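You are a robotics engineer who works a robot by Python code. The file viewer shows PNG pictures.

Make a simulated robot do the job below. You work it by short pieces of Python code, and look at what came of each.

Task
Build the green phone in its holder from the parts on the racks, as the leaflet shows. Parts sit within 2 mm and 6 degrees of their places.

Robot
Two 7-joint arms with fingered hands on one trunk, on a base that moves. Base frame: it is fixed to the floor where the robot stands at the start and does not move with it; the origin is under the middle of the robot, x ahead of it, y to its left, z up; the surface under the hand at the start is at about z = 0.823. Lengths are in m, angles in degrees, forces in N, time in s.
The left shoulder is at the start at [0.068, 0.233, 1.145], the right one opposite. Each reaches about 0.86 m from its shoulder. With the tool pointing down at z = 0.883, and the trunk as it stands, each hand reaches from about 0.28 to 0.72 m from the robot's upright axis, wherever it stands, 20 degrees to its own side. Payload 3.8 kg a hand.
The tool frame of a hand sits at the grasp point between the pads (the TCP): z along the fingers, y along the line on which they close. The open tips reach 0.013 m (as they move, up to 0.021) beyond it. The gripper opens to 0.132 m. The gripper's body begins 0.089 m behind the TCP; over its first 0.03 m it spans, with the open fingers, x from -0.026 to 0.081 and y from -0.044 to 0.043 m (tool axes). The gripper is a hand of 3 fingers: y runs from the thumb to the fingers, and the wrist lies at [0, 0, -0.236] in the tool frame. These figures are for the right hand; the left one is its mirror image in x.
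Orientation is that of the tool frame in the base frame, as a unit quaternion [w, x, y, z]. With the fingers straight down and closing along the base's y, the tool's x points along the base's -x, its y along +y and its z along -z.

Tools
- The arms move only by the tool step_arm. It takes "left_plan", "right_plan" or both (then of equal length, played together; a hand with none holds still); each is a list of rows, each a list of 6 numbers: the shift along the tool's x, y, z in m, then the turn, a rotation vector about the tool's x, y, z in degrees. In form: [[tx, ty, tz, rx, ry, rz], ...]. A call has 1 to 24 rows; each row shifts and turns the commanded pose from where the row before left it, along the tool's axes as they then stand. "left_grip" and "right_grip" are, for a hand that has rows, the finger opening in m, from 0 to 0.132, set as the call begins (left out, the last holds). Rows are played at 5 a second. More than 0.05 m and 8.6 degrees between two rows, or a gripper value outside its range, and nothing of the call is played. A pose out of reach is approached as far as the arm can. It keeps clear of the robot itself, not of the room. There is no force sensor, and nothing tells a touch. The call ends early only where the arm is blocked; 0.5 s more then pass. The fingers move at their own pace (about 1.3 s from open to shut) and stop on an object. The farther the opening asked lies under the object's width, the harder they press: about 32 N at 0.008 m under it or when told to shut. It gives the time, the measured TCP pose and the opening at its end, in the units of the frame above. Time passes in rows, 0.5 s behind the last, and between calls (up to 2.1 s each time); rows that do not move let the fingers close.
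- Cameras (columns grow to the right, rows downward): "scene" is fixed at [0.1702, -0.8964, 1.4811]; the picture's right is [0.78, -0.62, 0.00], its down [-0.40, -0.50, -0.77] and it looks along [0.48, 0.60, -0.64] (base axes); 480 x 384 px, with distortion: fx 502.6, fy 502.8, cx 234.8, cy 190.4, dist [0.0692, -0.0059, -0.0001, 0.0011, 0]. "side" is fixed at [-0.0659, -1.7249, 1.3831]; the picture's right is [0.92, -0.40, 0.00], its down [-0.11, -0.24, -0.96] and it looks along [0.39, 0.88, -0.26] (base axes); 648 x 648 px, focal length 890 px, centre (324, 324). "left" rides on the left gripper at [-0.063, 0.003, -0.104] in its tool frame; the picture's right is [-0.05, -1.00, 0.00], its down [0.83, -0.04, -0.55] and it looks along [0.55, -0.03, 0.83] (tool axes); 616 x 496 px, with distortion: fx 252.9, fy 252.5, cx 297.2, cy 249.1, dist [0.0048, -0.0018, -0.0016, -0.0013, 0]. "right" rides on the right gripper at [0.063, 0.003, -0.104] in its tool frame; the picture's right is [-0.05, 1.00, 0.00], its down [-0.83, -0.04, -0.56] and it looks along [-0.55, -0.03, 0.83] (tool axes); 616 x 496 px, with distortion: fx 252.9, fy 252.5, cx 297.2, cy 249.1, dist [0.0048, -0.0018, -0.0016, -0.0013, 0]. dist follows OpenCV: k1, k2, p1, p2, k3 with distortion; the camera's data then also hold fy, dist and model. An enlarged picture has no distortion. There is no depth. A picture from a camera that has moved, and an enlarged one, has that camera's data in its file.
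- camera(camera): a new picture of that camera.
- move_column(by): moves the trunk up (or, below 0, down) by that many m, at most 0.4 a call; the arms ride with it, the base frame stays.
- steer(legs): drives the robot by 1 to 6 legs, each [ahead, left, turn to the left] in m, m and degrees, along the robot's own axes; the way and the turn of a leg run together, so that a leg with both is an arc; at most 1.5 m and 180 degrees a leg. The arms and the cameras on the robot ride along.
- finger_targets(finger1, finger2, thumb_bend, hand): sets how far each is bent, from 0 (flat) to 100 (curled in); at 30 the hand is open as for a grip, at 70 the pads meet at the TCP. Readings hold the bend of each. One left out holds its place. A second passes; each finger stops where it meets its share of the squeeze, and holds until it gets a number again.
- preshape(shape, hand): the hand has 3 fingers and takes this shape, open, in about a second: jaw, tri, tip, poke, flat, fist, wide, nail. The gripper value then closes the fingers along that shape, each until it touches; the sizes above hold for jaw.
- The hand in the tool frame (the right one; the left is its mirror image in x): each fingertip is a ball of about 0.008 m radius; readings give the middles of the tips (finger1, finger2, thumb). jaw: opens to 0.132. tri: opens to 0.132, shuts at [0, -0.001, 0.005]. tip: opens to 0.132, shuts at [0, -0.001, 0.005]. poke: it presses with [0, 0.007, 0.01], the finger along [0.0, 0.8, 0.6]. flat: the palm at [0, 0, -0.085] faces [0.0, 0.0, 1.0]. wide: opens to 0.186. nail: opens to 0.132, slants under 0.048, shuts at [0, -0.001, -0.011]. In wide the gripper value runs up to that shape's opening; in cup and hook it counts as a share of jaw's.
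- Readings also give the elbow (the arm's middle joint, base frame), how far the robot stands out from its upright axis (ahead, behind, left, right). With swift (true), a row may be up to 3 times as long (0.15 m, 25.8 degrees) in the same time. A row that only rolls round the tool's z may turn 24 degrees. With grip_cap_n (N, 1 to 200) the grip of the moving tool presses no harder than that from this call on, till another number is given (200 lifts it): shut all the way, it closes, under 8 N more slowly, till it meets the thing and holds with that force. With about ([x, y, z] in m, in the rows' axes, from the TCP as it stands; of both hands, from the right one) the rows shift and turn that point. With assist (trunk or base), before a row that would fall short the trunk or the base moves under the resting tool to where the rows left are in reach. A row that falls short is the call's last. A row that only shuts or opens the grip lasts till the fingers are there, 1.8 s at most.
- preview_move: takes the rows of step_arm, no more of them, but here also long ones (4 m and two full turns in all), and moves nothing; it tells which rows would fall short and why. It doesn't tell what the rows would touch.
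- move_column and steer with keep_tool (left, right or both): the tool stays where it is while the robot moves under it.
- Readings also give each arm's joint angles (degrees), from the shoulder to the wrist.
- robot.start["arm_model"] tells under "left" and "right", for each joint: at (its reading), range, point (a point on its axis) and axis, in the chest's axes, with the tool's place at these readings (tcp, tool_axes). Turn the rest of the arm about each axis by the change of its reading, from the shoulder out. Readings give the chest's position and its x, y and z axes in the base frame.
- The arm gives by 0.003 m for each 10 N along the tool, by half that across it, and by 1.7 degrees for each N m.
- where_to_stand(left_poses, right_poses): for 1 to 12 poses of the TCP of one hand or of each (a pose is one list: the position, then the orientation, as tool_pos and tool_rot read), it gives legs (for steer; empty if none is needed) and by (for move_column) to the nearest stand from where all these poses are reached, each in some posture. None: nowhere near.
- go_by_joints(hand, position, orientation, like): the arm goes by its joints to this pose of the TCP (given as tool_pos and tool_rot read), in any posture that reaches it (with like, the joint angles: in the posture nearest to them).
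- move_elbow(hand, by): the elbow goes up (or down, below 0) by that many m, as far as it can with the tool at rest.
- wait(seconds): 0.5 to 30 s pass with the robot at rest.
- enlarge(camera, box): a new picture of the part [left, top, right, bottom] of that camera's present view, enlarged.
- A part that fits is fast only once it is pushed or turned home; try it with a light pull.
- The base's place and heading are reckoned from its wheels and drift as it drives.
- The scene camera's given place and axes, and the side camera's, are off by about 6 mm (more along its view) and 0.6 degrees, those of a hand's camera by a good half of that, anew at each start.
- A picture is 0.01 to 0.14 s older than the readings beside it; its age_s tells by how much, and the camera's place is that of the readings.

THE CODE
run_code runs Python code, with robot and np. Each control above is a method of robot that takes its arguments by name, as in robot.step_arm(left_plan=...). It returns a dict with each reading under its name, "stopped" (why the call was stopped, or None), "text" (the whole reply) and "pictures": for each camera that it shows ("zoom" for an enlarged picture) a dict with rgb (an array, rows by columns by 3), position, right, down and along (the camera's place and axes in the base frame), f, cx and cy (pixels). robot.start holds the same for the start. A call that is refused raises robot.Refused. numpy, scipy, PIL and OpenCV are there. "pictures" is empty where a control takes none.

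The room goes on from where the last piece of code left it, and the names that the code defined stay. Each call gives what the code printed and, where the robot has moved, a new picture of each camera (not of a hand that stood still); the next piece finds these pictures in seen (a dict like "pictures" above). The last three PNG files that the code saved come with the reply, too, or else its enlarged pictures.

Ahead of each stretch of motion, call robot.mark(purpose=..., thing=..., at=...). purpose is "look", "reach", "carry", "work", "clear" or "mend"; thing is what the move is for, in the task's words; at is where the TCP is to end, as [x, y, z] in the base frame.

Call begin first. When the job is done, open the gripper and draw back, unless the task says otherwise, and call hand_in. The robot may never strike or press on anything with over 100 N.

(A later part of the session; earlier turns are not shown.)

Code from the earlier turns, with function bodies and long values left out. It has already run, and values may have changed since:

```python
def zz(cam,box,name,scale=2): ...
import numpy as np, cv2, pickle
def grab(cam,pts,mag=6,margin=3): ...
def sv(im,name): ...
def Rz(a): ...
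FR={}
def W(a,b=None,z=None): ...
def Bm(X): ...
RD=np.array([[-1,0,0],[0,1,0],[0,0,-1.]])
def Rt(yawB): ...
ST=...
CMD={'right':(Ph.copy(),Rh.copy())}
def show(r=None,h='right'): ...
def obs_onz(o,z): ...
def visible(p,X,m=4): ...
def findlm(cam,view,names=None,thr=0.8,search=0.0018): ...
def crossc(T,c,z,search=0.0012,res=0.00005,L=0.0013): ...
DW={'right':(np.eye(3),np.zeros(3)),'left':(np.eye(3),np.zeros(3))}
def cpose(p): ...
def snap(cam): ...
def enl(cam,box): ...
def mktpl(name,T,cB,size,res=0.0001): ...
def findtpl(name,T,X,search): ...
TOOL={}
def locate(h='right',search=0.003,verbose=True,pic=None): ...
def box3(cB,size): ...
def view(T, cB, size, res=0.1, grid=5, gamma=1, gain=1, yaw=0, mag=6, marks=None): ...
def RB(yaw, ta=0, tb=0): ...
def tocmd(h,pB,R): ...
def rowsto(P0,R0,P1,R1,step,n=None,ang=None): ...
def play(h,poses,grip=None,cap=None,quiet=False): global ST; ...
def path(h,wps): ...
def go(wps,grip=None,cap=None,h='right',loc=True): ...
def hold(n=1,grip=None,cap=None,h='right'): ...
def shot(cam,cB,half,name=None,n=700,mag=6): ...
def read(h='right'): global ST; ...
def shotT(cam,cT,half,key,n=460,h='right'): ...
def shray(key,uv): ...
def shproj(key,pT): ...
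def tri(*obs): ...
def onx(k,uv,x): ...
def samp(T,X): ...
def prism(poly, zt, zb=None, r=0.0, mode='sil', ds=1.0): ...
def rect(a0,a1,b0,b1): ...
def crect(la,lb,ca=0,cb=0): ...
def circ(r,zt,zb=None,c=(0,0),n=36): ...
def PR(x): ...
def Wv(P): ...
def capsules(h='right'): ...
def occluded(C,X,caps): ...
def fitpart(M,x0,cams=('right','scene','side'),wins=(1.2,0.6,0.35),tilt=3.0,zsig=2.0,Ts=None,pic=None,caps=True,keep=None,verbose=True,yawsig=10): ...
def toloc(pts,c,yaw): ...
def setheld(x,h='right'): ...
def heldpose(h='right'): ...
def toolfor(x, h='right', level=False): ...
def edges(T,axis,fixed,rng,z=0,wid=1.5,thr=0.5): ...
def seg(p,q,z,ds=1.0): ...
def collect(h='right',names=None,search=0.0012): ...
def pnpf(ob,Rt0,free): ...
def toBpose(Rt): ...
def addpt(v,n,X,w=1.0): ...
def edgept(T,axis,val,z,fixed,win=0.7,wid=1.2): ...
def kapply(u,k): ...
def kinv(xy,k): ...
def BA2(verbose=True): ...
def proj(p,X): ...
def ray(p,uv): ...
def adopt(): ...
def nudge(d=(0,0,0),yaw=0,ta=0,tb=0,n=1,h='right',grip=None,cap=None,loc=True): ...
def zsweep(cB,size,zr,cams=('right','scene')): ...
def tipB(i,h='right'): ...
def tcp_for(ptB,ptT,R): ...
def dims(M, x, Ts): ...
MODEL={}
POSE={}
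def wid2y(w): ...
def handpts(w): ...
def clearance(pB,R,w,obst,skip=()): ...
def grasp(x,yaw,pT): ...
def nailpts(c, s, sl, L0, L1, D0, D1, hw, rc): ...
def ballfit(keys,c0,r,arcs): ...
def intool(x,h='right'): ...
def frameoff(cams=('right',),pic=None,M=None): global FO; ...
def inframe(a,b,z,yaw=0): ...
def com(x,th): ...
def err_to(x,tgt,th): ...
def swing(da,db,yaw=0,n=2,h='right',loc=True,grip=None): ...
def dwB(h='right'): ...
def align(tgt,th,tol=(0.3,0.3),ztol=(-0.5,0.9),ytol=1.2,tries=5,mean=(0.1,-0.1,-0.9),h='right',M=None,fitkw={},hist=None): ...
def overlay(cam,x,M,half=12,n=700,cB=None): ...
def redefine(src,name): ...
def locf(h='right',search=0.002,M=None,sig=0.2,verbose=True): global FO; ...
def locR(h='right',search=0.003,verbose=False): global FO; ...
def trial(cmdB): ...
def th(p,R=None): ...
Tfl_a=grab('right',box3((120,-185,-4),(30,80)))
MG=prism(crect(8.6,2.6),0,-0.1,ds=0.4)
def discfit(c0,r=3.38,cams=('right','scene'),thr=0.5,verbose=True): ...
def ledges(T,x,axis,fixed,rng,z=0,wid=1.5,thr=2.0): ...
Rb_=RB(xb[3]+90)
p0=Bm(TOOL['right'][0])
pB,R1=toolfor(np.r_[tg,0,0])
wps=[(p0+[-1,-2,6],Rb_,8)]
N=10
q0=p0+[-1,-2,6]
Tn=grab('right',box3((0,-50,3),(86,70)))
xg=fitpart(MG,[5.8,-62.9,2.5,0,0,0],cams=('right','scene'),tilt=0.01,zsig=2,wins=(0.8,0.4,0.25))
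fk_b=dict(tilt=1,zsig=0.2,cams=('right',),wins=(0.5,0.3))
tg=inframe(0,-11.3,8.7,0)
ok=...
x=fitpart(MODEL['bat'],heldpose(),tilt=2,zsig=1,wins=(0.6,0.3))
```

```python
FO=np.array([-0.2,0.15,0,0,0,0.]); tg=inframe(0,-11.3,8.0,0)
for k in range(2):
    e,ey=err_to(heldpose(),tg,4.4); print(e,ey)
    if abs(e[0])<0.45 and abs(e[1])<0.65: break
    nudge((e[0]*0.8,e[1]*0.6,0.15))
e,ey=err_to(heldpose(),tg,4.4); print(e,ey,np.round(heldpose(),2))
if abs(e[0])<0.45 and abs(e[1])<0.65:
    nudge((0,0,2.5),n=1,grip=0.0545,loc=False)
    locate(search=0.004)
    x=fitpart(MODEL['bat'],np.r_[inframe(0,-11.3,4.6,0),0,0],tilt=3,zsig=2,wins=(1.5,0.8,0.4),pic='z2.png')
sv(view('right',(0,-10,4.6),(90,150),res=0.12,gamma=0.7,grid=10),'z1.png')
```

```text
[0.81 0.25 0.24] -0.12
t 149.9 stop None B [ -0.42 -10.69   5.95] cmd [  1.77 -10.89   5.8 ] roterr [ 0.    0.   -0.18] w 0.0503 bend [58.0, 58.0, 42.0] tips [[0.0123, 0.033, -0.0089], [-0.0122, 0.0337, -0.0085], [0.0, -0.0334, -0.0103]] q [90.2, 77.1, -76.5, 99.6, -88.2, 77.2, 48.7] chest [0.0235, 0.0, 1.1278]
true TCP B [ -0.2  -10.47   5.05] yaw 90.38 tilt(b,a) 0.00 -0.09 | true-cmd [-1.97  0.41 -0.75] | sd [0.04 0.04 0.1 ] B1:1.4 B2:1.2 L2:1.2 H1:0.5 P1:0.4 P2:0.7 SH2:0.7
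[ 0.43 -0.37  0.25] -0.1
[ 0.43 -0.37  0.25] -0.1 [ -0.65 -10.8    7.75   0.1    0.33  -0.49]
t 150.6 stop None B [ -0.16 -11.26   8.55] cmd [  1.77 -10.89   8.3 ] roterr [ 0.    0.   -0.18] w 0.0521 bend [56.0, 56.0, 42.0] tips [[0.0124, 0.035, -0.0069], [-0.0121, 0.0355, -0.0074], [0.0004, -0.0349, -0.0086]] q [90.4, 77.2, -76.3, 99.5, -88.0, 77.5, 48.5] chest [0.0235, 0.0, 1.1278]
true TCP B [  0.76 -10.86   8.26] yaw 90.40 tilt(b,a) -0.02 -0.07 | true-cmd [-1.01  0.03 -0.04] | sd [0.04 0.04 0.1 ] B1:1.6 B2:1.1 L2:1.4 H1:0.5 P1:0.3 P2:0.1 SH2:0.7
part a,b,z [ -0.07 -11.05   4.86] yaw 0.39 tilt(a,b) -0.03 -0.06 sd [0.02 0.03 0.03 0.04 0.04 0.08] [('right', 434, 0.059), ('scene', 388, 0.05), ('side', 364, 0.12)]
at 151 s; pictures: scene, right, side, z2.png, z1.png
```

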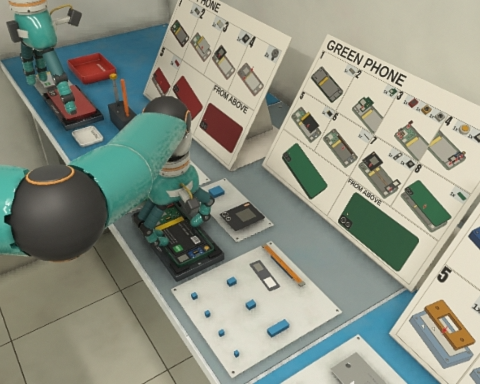

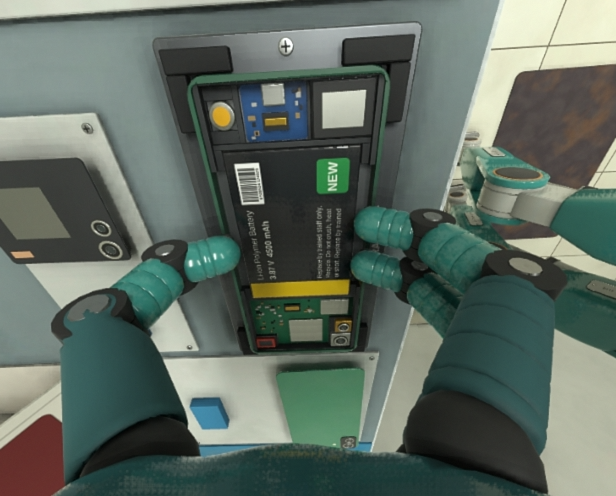

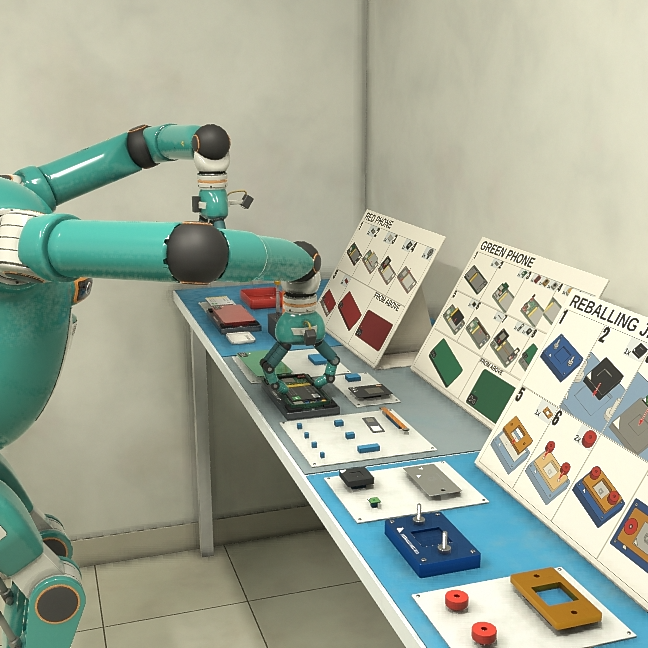

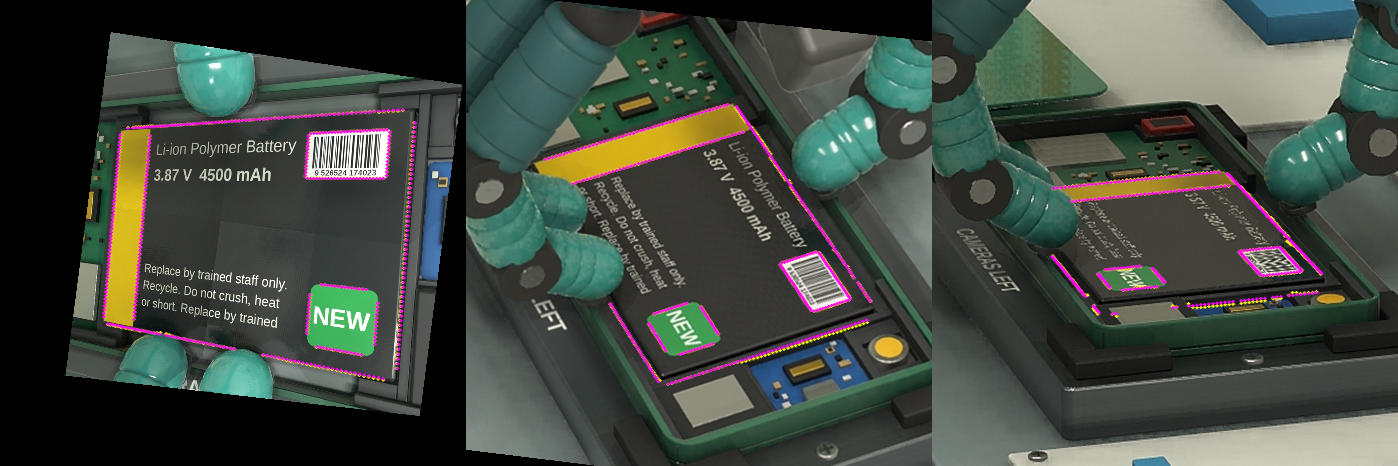

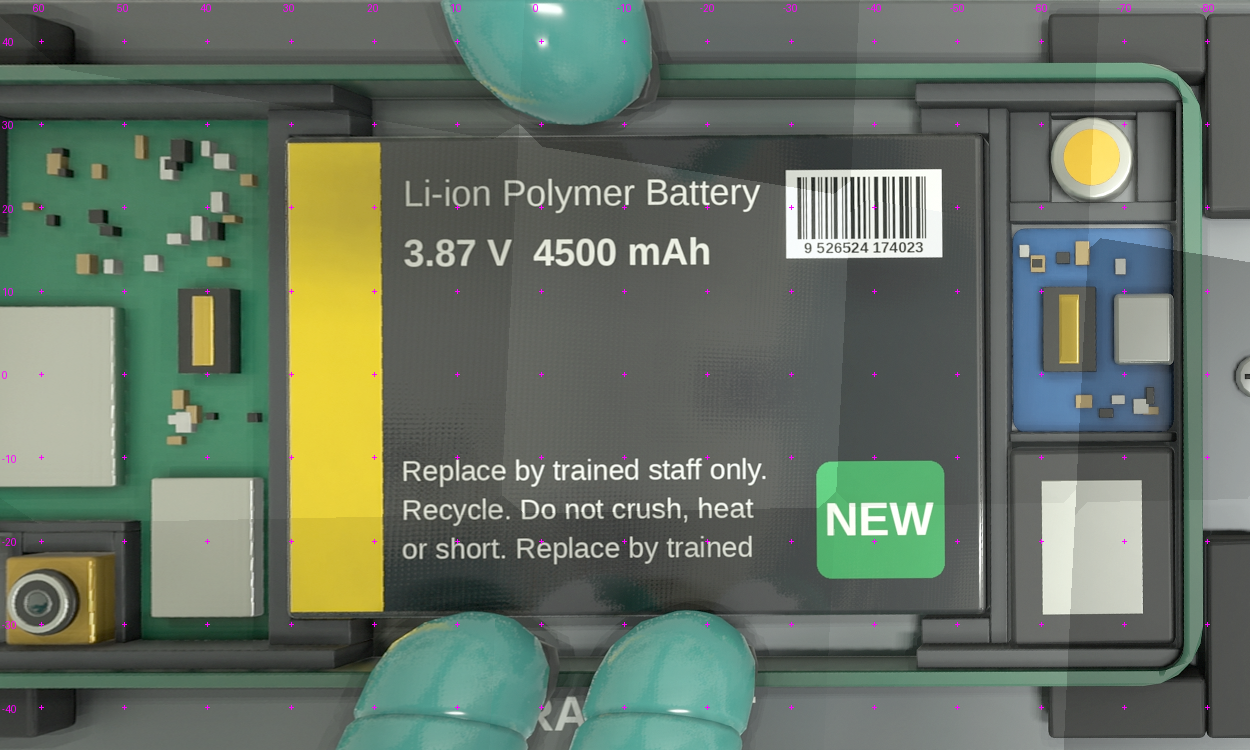

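```python
BATPOSE=x
CONN1=fitpart(MG,[5.6,43.0,2.5,0,0,0],cams=('right','scene'),tilt=1e-3,zsig=2,wins=(1.2,0.6,0.3))
CONN2=fitpart(MG,[5.6,-63.0,2.5,0,0,0],cams=('right','scene'),tilt=1e-3,zsig=2,wins=(0.8,0.4,0.25))
Tph4=grab('right',box3((0,2,4),(80,170)))
Tfs={c:grab(c,box3((120,-164,-4),(30,130))) for c in ('scene','side')}
sv(np.vstack([view(Tfs['scene'],(120,-164,-4),(30,130),res=0.1,grid=10),view(Tfs['side'],(120,-164,-4),(30,130),res=0.1,grid=10),view(Tfl_a,(120,-164,-4),(30,130),res=0.1,grid=10)]),'z1.png')
sv(np.hstack([shot('side',(120,-216,-5),11),shot('side',(120,-111,-5),11)]),'z2.png')
p=zz('scene',[350,130,430,200],'z3.png',scale=2)
```

```text
part a,b,z [ 5.51 42.99  2.5 ] yaw 0.33 tilt(a,b) -0.00 0.00 sd [0.11 0.58 0.54 1.11 0.   0.  ] [('right', 42, 0.025), ('scene', 42, 0.058)]
part a,b,z [  5.72 -63.02   2.55] yaw -0.15 tilt(a,b) 0.00 0.00 sd [0.14 0.09 0.16 1.47 0.   0.  ] [('right', 42, 0.097), ('scene', 42, 0.07)]
at 151 s; pictures: z1.png, z2.png, z3.png
```

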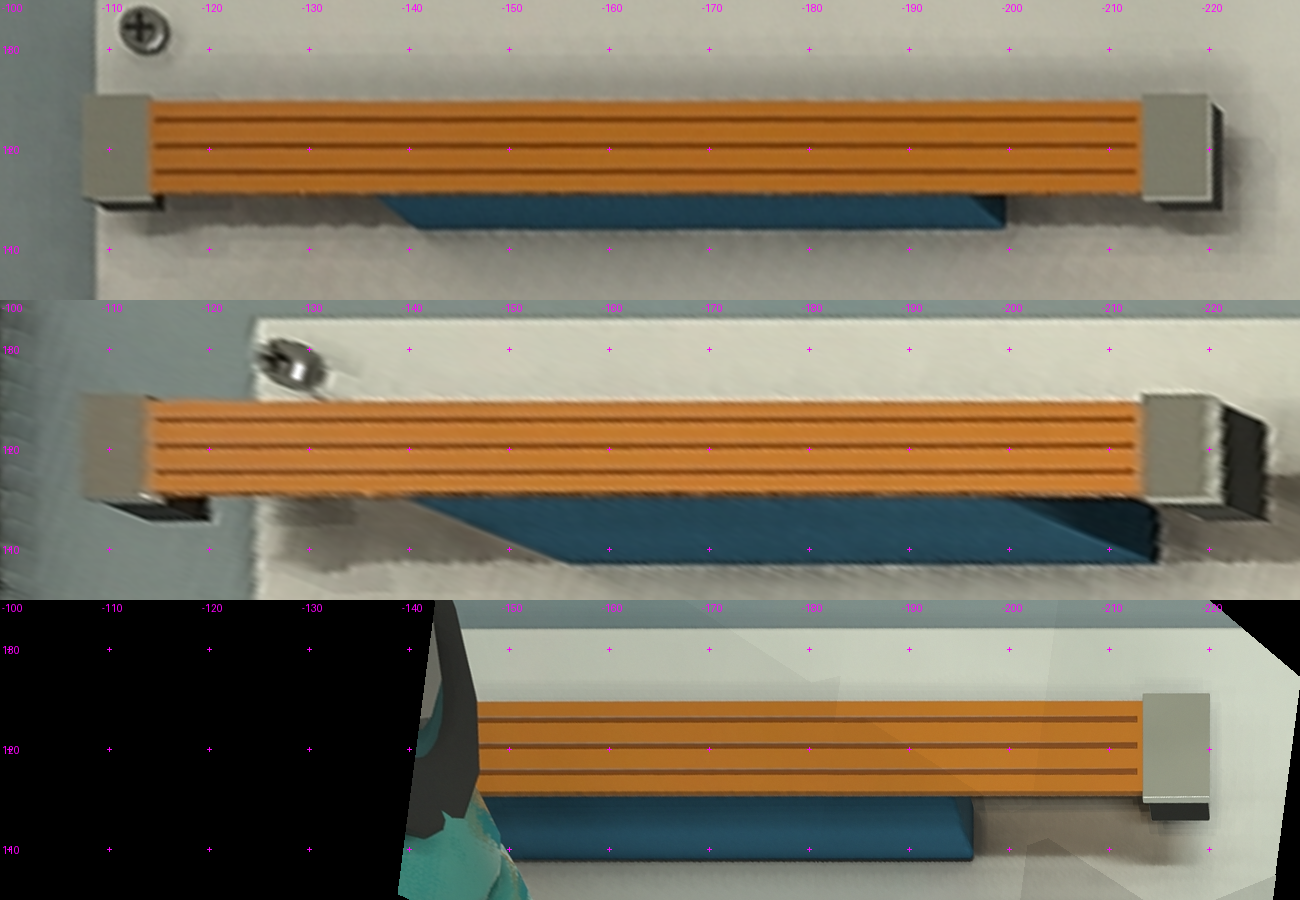

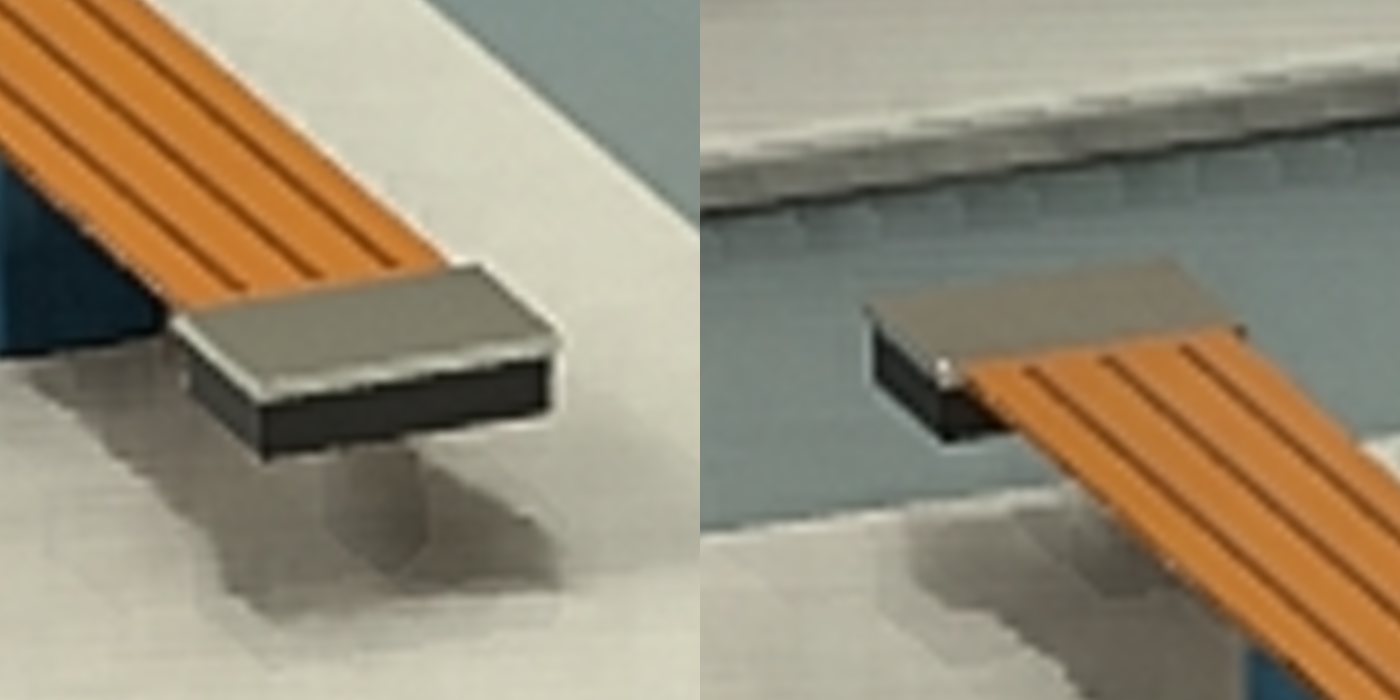

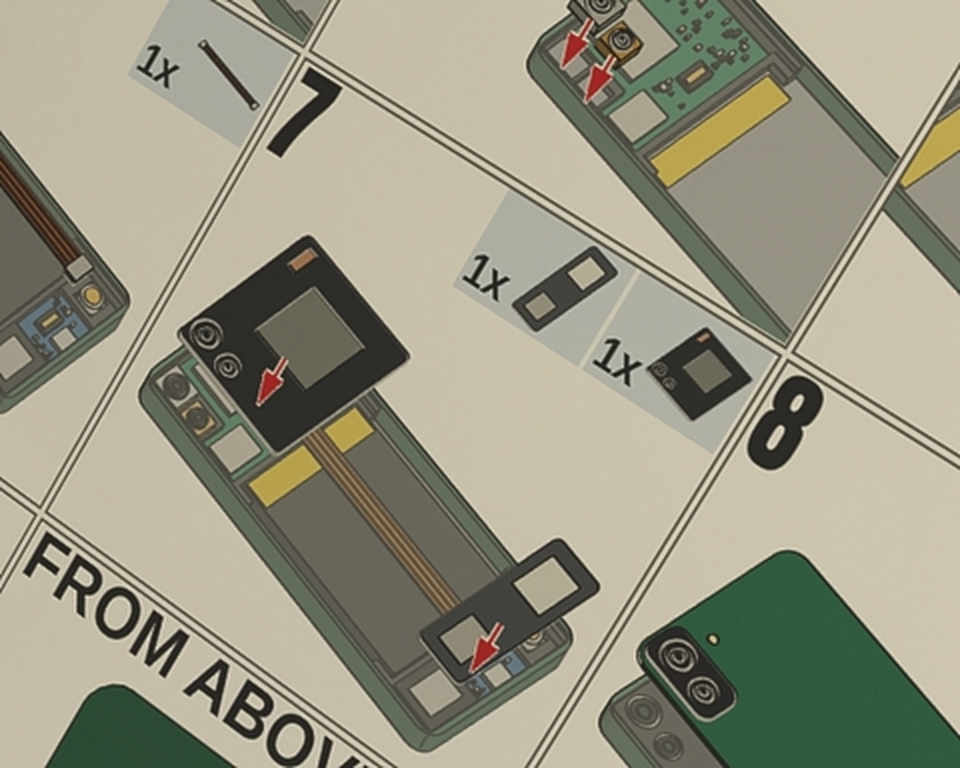

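```python
Rp=RB(90,0,7); TH=np.array([0,-53.8,4.3])
DW['right']=(np.eye(3),Rz(FR['yaw'])@np.array([-0.8,0.2,-0.3])/1000)
robot.mark(purpose='work',thing='battery',at=[float(v) for v in W(th((0,-11,10)))])
p0=Bm(TOOL['right'][0])
go([(p0+[-2,0,11],RB(90,0,1),12),(th((14,-11,25)),RB(90,0,5),22),(th((1,-11,20)),Rp,16),(th((0,-11,14.5)),Rp,6),(th((0,-11,10)),Rp,2.3),(th((0,-11,10)),Rp,2),(th((0,-11,17)),Rp,8),(th((6,-16,28)),Rp,14)],grip=0.09,cap=200,loc=False)
Mfl=np.vstack([seg((4.65,-48),(4.65,48),0,ds=1.5),seg((-4.65,48),(-4.65,-48),0,ds=1.5),prism(crect(10.4,6.7,0,53),0,-0.4,ds=0.6),prism(crect(10.4,6.7,0,-53),0,-0.4,ds=0.6)])
MODEL['flex']=Mfl
xf=fitpart(Mfl,[120.3,-163.7,-3.9,0,0,0],Ts={'right':Tfl_a,**Tfs},tilt=1e-3,zsig=1,caps=False,wins=(0.6,0.4,0.25)); POSE['flex']=xf
Rf=RB(xf[3]+90); pg=tcp_for(xf[:3],(0,-0.5,-5.0),Rf); print(pg)
robot.mark(purpose='reach',thing='flex cable',at=[float(v) for v in W(pg)])
go([((-20,-38,42),RB(90,0,5.5),40),((105,-150,28),RB(90,0,0.5),46),((pg[0]-1,pg[1]+1,11),Rf,24),((pg[0],pg[1],1),Rf,10)],grip=0.014,loc=False)
locate(search=0.004)
x=fitpart(Mfl,xf,tilt=1e-3,zsig=0.3,wins=(0.6,0.4,0.25),pic='z1.png'); print(intool(x))
```

```text
t 153.0 stop None B [-49.25 -14.83  40.75] cmd [-46.07 -16.2   39.12] roterr [-0.14  0.19  0.2 ] w 0.0894 bend [43.0, 43.0, 43.0] tips [[0.0122, 0.0526, 0.0044], [-0.0117, 0.0531, 0.0045], [-0.0005, -0.0537, 0.0042]] q [93.9, 82.0, -76.7, 105.2, -79.8, 83.9, 49.8] chest [0.0256, 0.0008, 1.1249]
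part a,b,z [ 120.17 -163.61   -4.  ] yaw 0.03 tilt(a,b) 0.00 -0.00 sd [0.06 0.04 0.06 0.05 0.   0.  ] [('right', 136, 0.026), ('scene', 224, 0.067), ('side', 224, 0.055)]
[ 119.6725414  -163.60664368   -8.99801281]
t 155.3 stop None B [ 117.17 -163.79    1.15] cmd [ 120.47 -163.81    1.3 ] roterr [-0.09 -0.24  0.12] w 0.0137 bend [72.0, 72.0, 55.0] tips [[0.0126, 0.014, -0.0115], [-0.0114, 0.0139, -0.0109], [0.0002, -0.0156, -0.0133]] q [90.4, 66.4, -75.2, 47.3, -82.7, 81.1, 6.6] chest [0.0257, 0.0008, 1.1249]
true TCP B [ 119.13 -164.35    0.19] yaw 89.93 tilt(b,a) 0.08 0.11 | true-cmd [-1.34 -0.55 -1.11] | sd [0.08 0.09 0.11] S1:0.4 S3:0.6 B1:0.5 B2:0.3 B3:0.5 B4:0.7 P1:1.0 P2:0.5 SH2:1.3
part a,b,z [ 120.34 -163.71   -4.11] yaw -0.02 tilt(a,b) 0.00 -0.00 sd [0.03 0.04 0.05 0.03 0.   0.  ] [('right', 214, 0.1), ('scene', 124, 0.103), ('side', 125, 0.079)]
[-0.64 -1.22  4.3 ]
at 155 s; pictures: scene, right, side, z1.png
```

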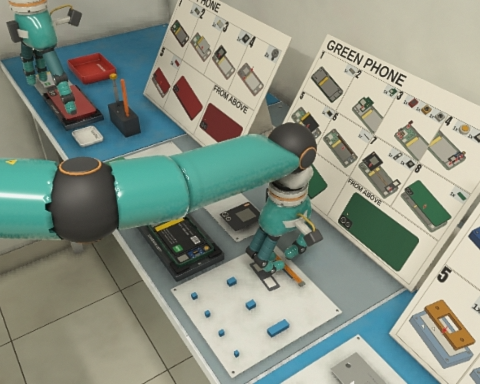

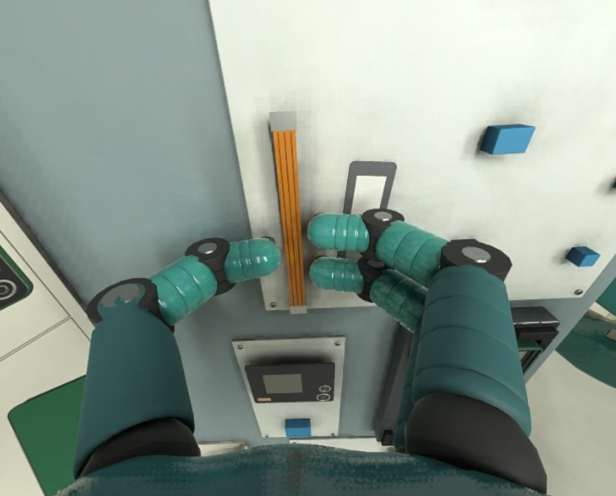

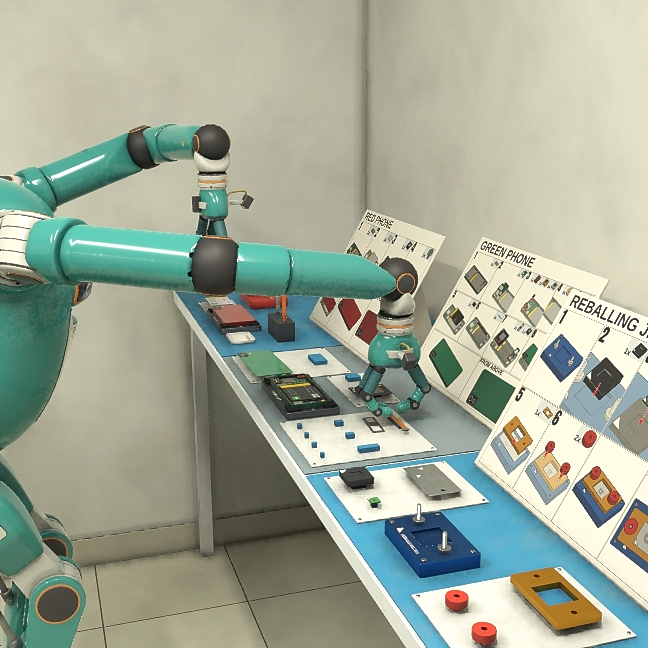

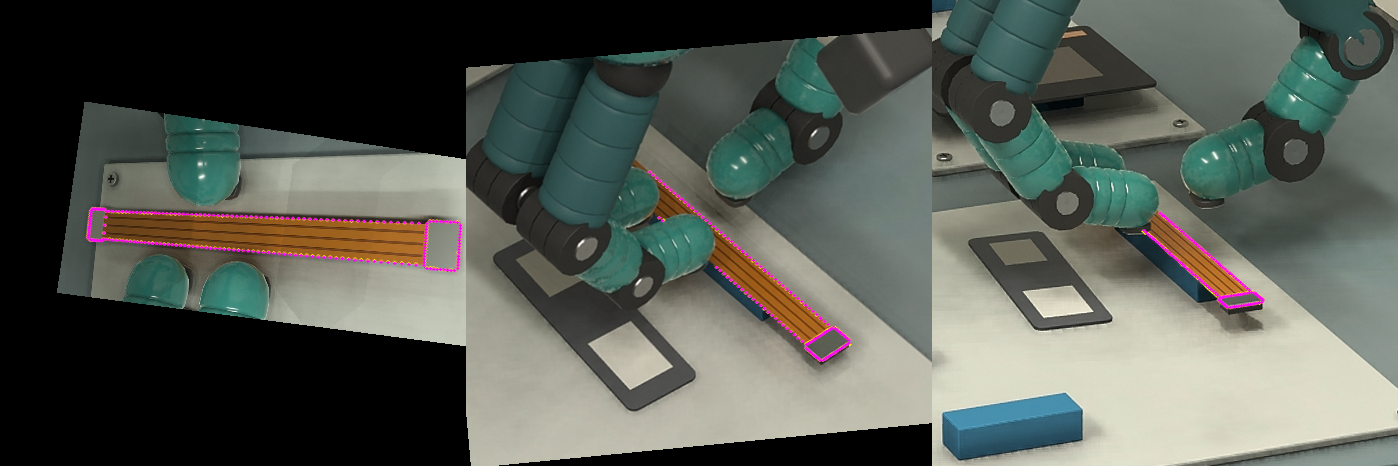

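```python
POSE['flex']=x; xf=x
Tpl_b=grab('right',box3((84,-175,-12),(36,60))); Tsh_a=grab('right',box3((128,-24,-3.4),(80,70)))
pg=tcp_for(xf[:3],(0,-0.3,-4.9),Rf)
go([(pg+[0,0,3.5],Rf,6),(pg,Rf,2.0)],loc=False); locate(search=0.003)
x=fitpart(Mfl,xf,tilt=1e-3,zsig=0.3,wins=(0.6,0.4,0.25),cams=('right',)); it=intool(x); print(it)
if not(-5.8<it[2]<-4.3 and abs(it[1]+0.3)<1.2):
    nudge(tcp_for(x[:3],(0,-0.3,-4.9),Rf)-Bm(TOOL['right'][0])); it=intool(x); print(it)
if -5.9<it[2]<-4.2 and abs(it[1]+0.3)<1.3:
    hold(1,grip=0.0,cap=4); locate(search=0.002)
    x=fitpart(Mfl,xf,tilt=4,zsig=1,wins=(1.5,0.8,0.4,0.25),pic='z1.png'); print(intool(x))
sv(np.hstack([shot('side',(120,-164,-4),18),shot('right',(120,-164,-4),22)]),'z2.png')
```

```text
t 156.2 stop None B [ 119.49 -162.95   -8.65] cmd [ 121.38 -163.16   -7.9 ] roterr [-0.25 -0.26  0.21] w 0.0137 bend [71.0, 71.0, 55.0] tips [[0.0114, 0.0154, -0.0109], [-0.0117, 0.0154, -0.0114], [0.0001, -0.0163, -0.0125]] q [89.8, 65.6, -75.2, 46.5, -82.8, 80.3, 6.4] chest [0.0256, 0.0008, 1.1249]
true TCP B [ 119.81 -162.77   -8.69] yaw 89.95 tilt(b,a) 0.12 0.04 | true-cmd [-1.57  0.39 -0.79] | sd [0.13 0.13 0.18] S1:0.2 S3:0.1 B2:0.2 B3:0.5 P1:0.3 P2:0.4 SH2:0.7
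part a,b,z [ 120.39 -163.69   -3.91] yaw 0.03 tilt(a,b) 0.00 -0.00 sd [0.03 0.04 0.08 0.04 0.   0.  ] [('right', 219, 0.121)]
[ 0.92 -0.57 -4.78]
t 157.4 stop None B [ 119.3  -163.07   -8.55] cmd [ 121.38 -163.16   -7.9 ] roterr [-0.25 -0.26  0.21] w 0.0015 bend [75.0, 75.0, 89.0] tips [[0.0117, 0.0081, -0.0101], [-0.0122, 0.0068, -0.0118], [0.0008, -0.0103, -0.0116]] q [89.8, 65.7, -75.2, 46.6, -82.8, 80.3, 6.4] chest [0.0256, 0.0008, 1.1249]
true TCP B [ 119.66 -162.9    -8.64] yaw 89.97 tilt(b,a) 0.12 0.04 | true-cmd [-1.72  0.26 -0.74] | sd [0.13 0.13 0.18] S1:0.2 S3:0.2 B2:0.2 B3:0.5 P1:0.2 P2:0.4 SH2:0.5
part a,b,z [ 120.68 -163.82   -3.6 ] yaw -0.84 tilt(a,b) -0.66 -0.11 sd [0.02 0.04 0.05 0.03 0.05 0.58] [('right', 186, 0.066), ('scene', 104, 0.1), ('side', 96, 0.066)]
[ 0.91 -1.   -5.05]
at 157 s; pictures: scene, right, side, z1.png, z2.png
```

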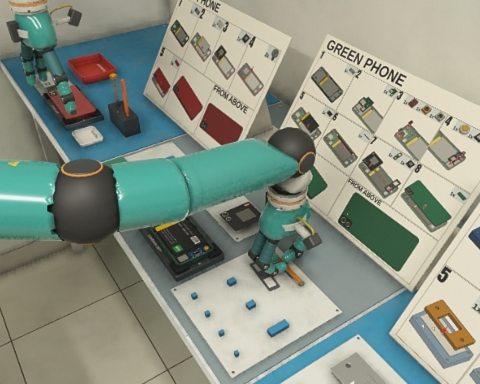

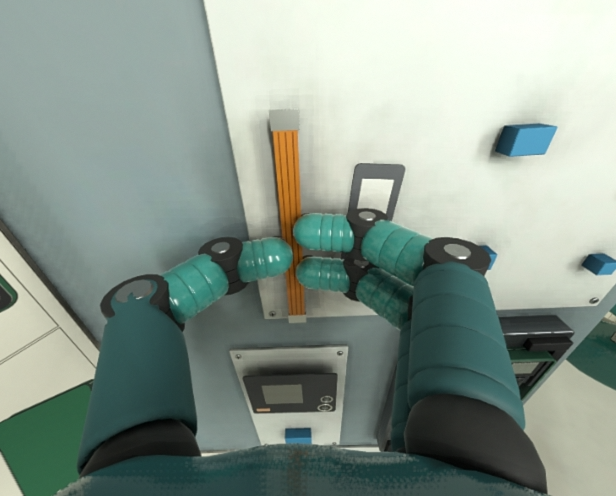

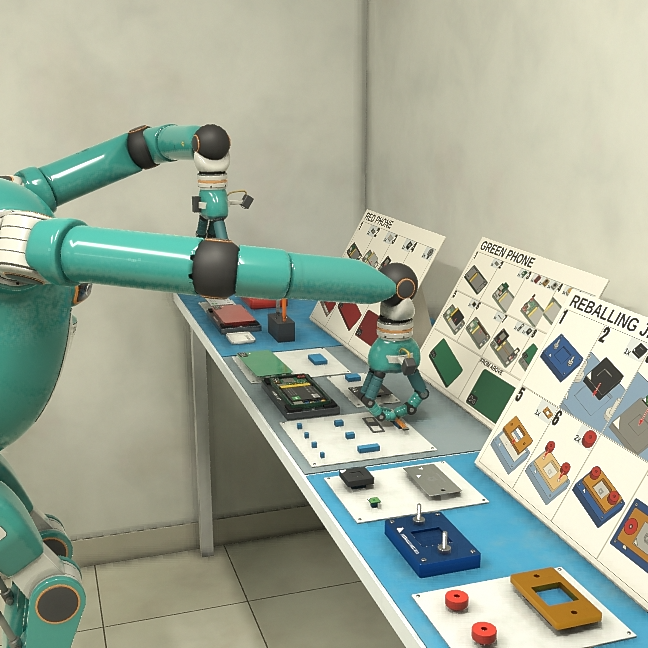

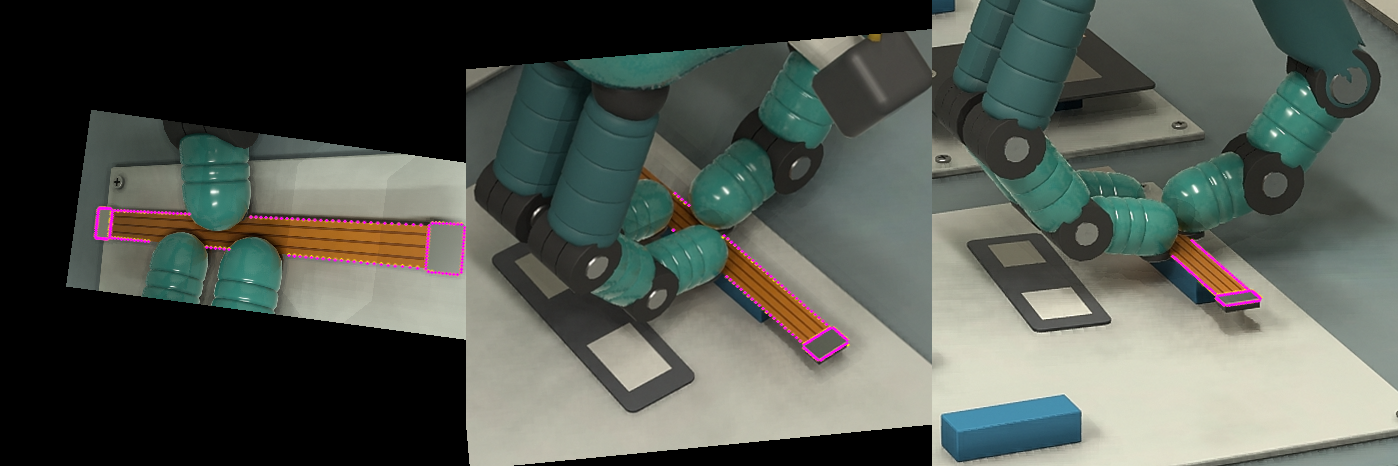

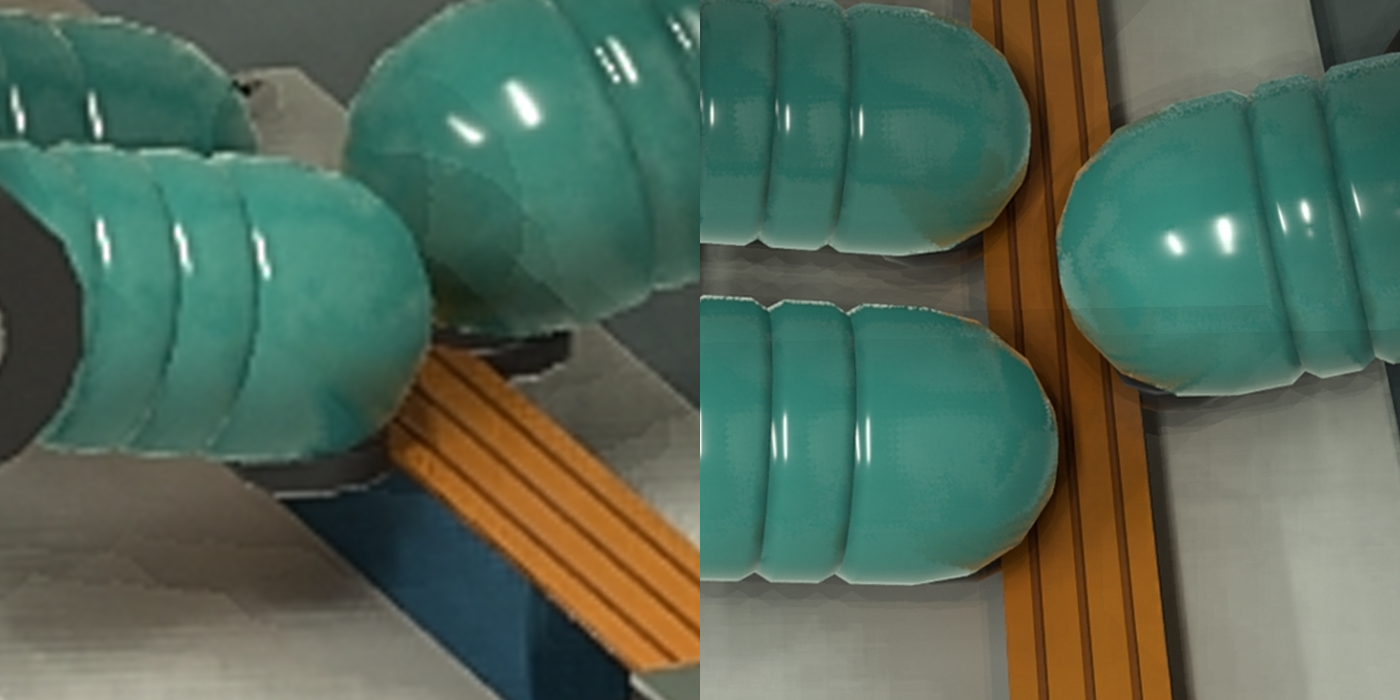

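```python
setheld(x)
robot.mark(purpose='carry',thing='flex cable',at=[float(v) for v in W(4.6,-9,2.4)])
P,R=CMD['right']; play('right',[(P+[0,0,d/1000],R) for d in (2,6,13,21)])
locate(search=0.003)
x=fitpart(Mfl,heldpose(),tilt=4,zsig=1,wins=(2,1.2,0.6,0.3),pic='z1.png'); print(intool(x))
```

```text
in hand [ 0.91 -1.   -5.05]
t 158.6 stop None B [ 118.17 -163.79   13.95] cmd [ 121.38 -163.16   13.1 ] roterr [-0.17 -0.35  0.21] w 0.0 bend [75.0, 75.0, 88.0] tips [[0.0121, 0.0066, -0.0105], [-0.0125, 0.0062, -0.0111], [0.0004, -0.009, -0.0121]] q [91.5, 66.8, -75.0, 47.5, -82.9, 82.4, 6.8] chest [0.0256, 0.0008, 1.1249]
true TCP B [ 120.   -163.47   12.82] yaw 89.87 tilt(b,a) 0.00 0.06 | true-cmd [-1.39 -0.31 -0.28] | sd [0.05 0.06 0.1 ] S1:0.4 S3:0.8 B1:0.5 B2:0.8 B3:0.2 B4:0.6 L3:0.6 P1:0.9 P2:0.6 SH2:1.2 PL1:1.1
part a,b,z [ 120.21 -164.38   17.65] yaw -2.52 tilt(a,b) -0.15 -0.61 sd [0.04 0.04 0.08 0.05 0.08 0.79] [('right', 122, 0.091), ('scene', 97, 0.163), ('side', 97, 0.095)]
[ 0.91 -0.22 -4.84]
at 159 s; pictures: scene, right, side, z1.png
```

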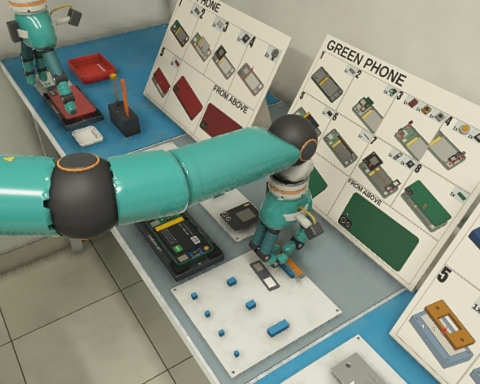

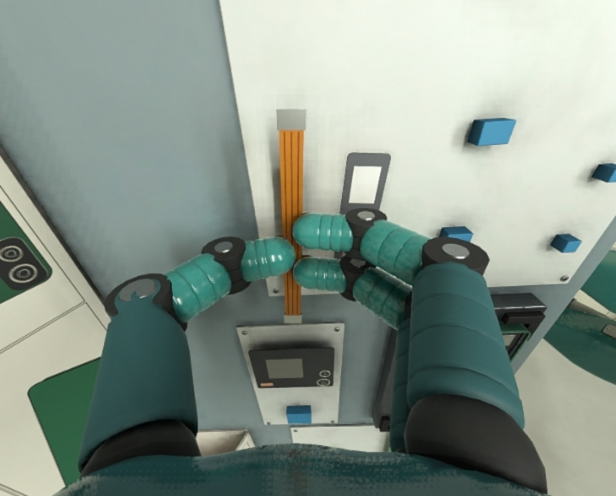

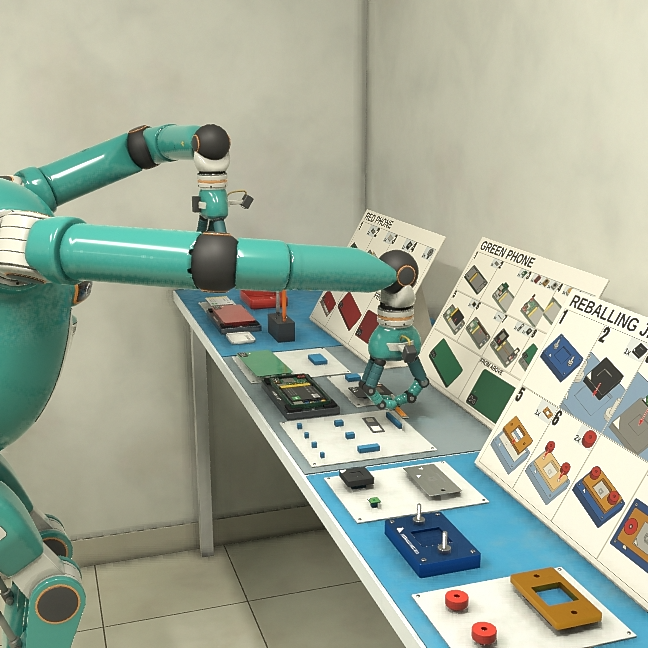

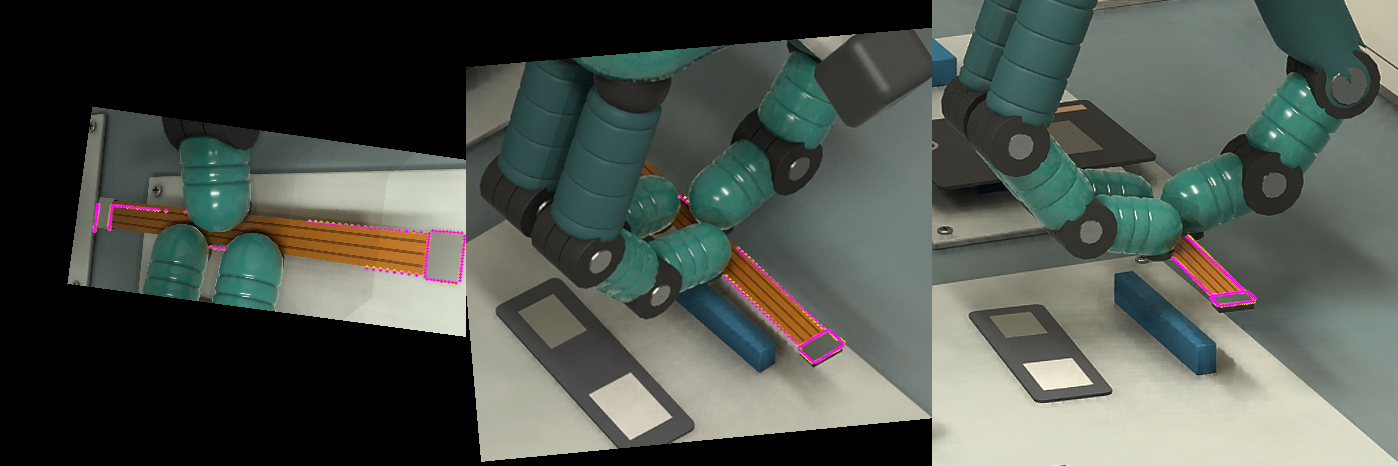

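```python
def fitflex(x0,cams=('right','scene','side'),pic=None,search=True):
    best=None
    Ts={c:grab(c,Wv(np.array([[i*14,j*62,k] for i in(-1,0,1) for j in(-1,-.5,0,.5,1) for k in(-4,3)])@PR(np.array(x0)).T+x0[:3])) for c in cams}
    for dy in ((0,-1.3,1.3,-2.6,2.6) if search else (0,)):
        for da in ((0,-1,1) if search else (0,)):
            xx=fitpart(Mfl,np.array(x0)+[da,0,0,dy,0,0],Ts=Ts,tilt=3,zsig=0.7,wins=(1.0,0.5,0.3),verbose=False)
            R=PR(xx); sc=sum((np.abs(((L@R.T+xx[:3]-Y)*m).sum(1))<0.18).sum() for c,L,Y,m,sg in LASTD)
            if best is None or sc>best[0]: best=(sc,xx)
    return fitpart(Mfl,best[1],Ts=Ts,tilt=3,zsig=0.7,wins=(0.5,0.3),pic=pic)
x=fitflex(x+[0,0,0,-1,0,0]); setheld(x)
FT=np.array([5.61,-10.02,7.2,np.degrees(np.arctan2(0.2,106))])
pB,R1=toolfor(np.r_[FT,0,0]); print(pB); p0=Bm(TOOL['right'][0])
DW['right']=(np.eye(3),Rz(FR['yaw'])@np.array([-1.0,0.2,-0.4])/1000)
Rb0=Rz(FR['yaw']).T@R1@RD.T; y1=np.degrees(np.arctan2(Rb0[1,0],Rb0[0,0])); wps=[]; N=8
for k in range(1,N+1):
    s=k/N; u=0.5-0.5*np.cos(np.pi*s); p=p0+(pB-p0)*u; p[2]=p0[2]+(14-p0[2])*s+9*np.sin(np.pi*s)**0.7
    wps.append((p,90+(y1-90)*s,49))
wps.append((np.r_[pB[:2],8],R1,6))
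go(wps,loc=False); locate(search=0.004)
x=fitflex(heldpose(),pic='z1.png'); print(intool(x))
```

```text
part a,b,z [ 121.1  -164.38   17.49] yaw -3.60 tilt(a,b) -0.15 0.27 sd [0.03 0.03 0.05 0.03 0.06 0.59] [('right', 183, 0.091), ('scene', 99, 0.095), ('side', 98, 0.085)]
in hand [ 0.9  -1.1  -4.67]
[ 4.4568759  -9.18671072  2.53092334]
t 160.8 stop None B [ 2.41 -8.88  6.85] cmd [ 5.46 -9.39  8.4 ] roterr [-0.24  0.09  0.26] w 0.0 bend [75.0, 75.0, 88.0] tips [[0.0121, 0.0066, -0.0105], [-0.0125, 0.0062, -0.0111], [0.0004, -0.009, -0.0121]] q [90.8, 76.4, -76.7, 98.4, -87.7, 77.7, 45.1] chest [0.0237, 0.0005, 1.1273]
true TCP B [ 3.71 -8.98  6.23] yaw 93.44 tilt(b,a) 0.25 -0.06 | true-cmd [-1.75  0.4  -2.17] | sd [0.05 0.06 0.16] B2:1.4 L2:0.9 H1:1.0 P1:1.0 P2:0.2 SH2:1.0
part a,b,z [ 5.06 -9.85 11.29] yaw -0.09 tilt(a,b) -0.40 0.70 sd [0.02 0.03 0.07 0.03 0.08 0.72] [('right', 182, 0.098), ('scene', 132, 0.075), ('side', 98, 0.09)]
[ 0.95 -1.28 -5.07]
at 161 s; pictures: scene, right, side, z1.png
```

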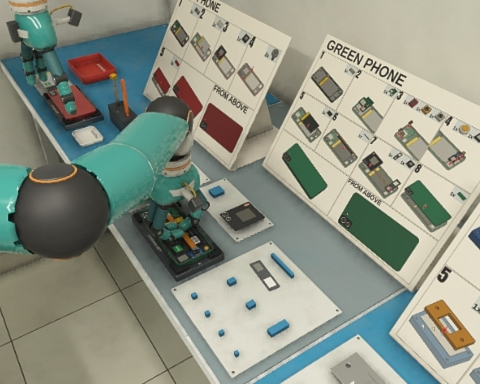

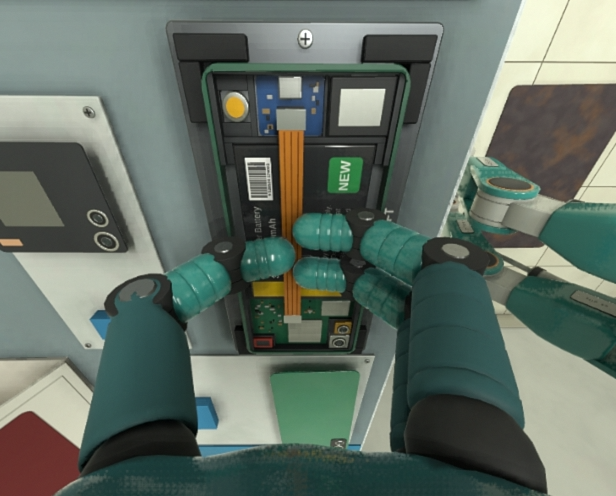

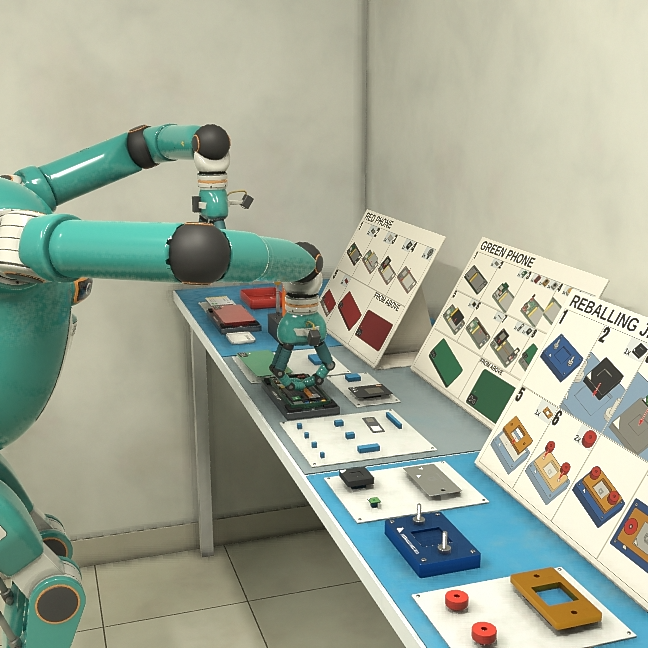

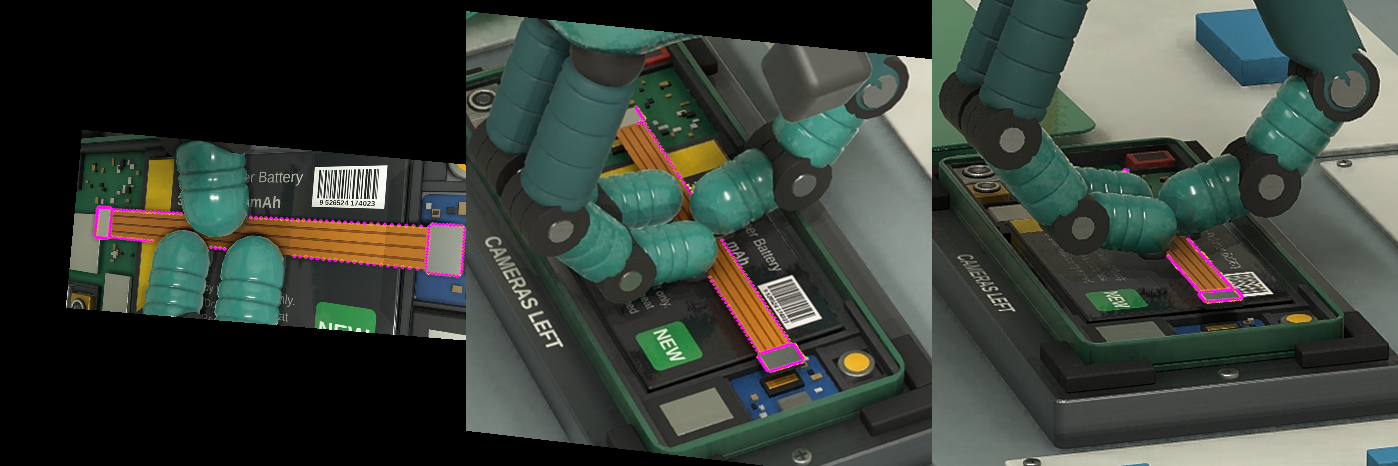

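```python
setheld(x)
fk_f=dict(tilt=1,zsig=0.2,cams=('right','scene'),wins=(0.6,0.3))
FT=np.array([5.61,-10.02,7.3,0.11])
ok=align(FT,0.4,tol=(0.35,0.45),ztol=(-1.0,0.9),ytol=0.35,tries=3,hist=[np.array([-1.4,0.3,-1.5]),dwB()],M=Mfl,fitkw=fk_f)
print(ok,Bm(TOOL['right'][0]))
x=fitflex(heldpose(),pic='z1.png',search=False); print(intool(x))
```

```text
in hand [ 0.95 -1.28 -5.07]
  part [5.06, -9.85, 11.29, -0.09, -0.4, 0.7] err [ 0.55 -0.17 -3.99] 0.2
  step [ 0.38 -0.12 -4.33] true-cmd [-0.46  0.76 -1.85]
  part [6.72, -9.61, 7.29, -0.12, -0.42, 0.73] err [-1.11 -0.41  0.01] 0.23
  step [-0.38 -0.14  0.  ] true-cmd [-1.28  1.14 -0.09]
  part [5.55, -9.35, 9.05, 0.41, -0.51, 0.83] err [ 0.06 -0.66 -1.75] -0.3
  step [ 0.   -0.16 -0.44] true-cmd [-1.35  1.29 -0.98]
  part [5.47, -9.38, 7.72, -0.11, -0.43, 0.72] err [ 0.14 -0.64 -0.42] 0.22
False [ 4.11395184 -8.51851742  2.65990954]
part a,b,z [ 5.48 -9.35  7.55] yaw -0.11 tilt(a,b) -0.37 1.02 sd [0.03 0.03 0.05 0.03 0.05 0.67] [('right', 182, 0.088), ('scene', 132, 0.045), ('side', 97, 0.069)]
[ 0.92 -1.29 -4.9 ]
at 163 s; pictures: scene, right, side, z1.png
```

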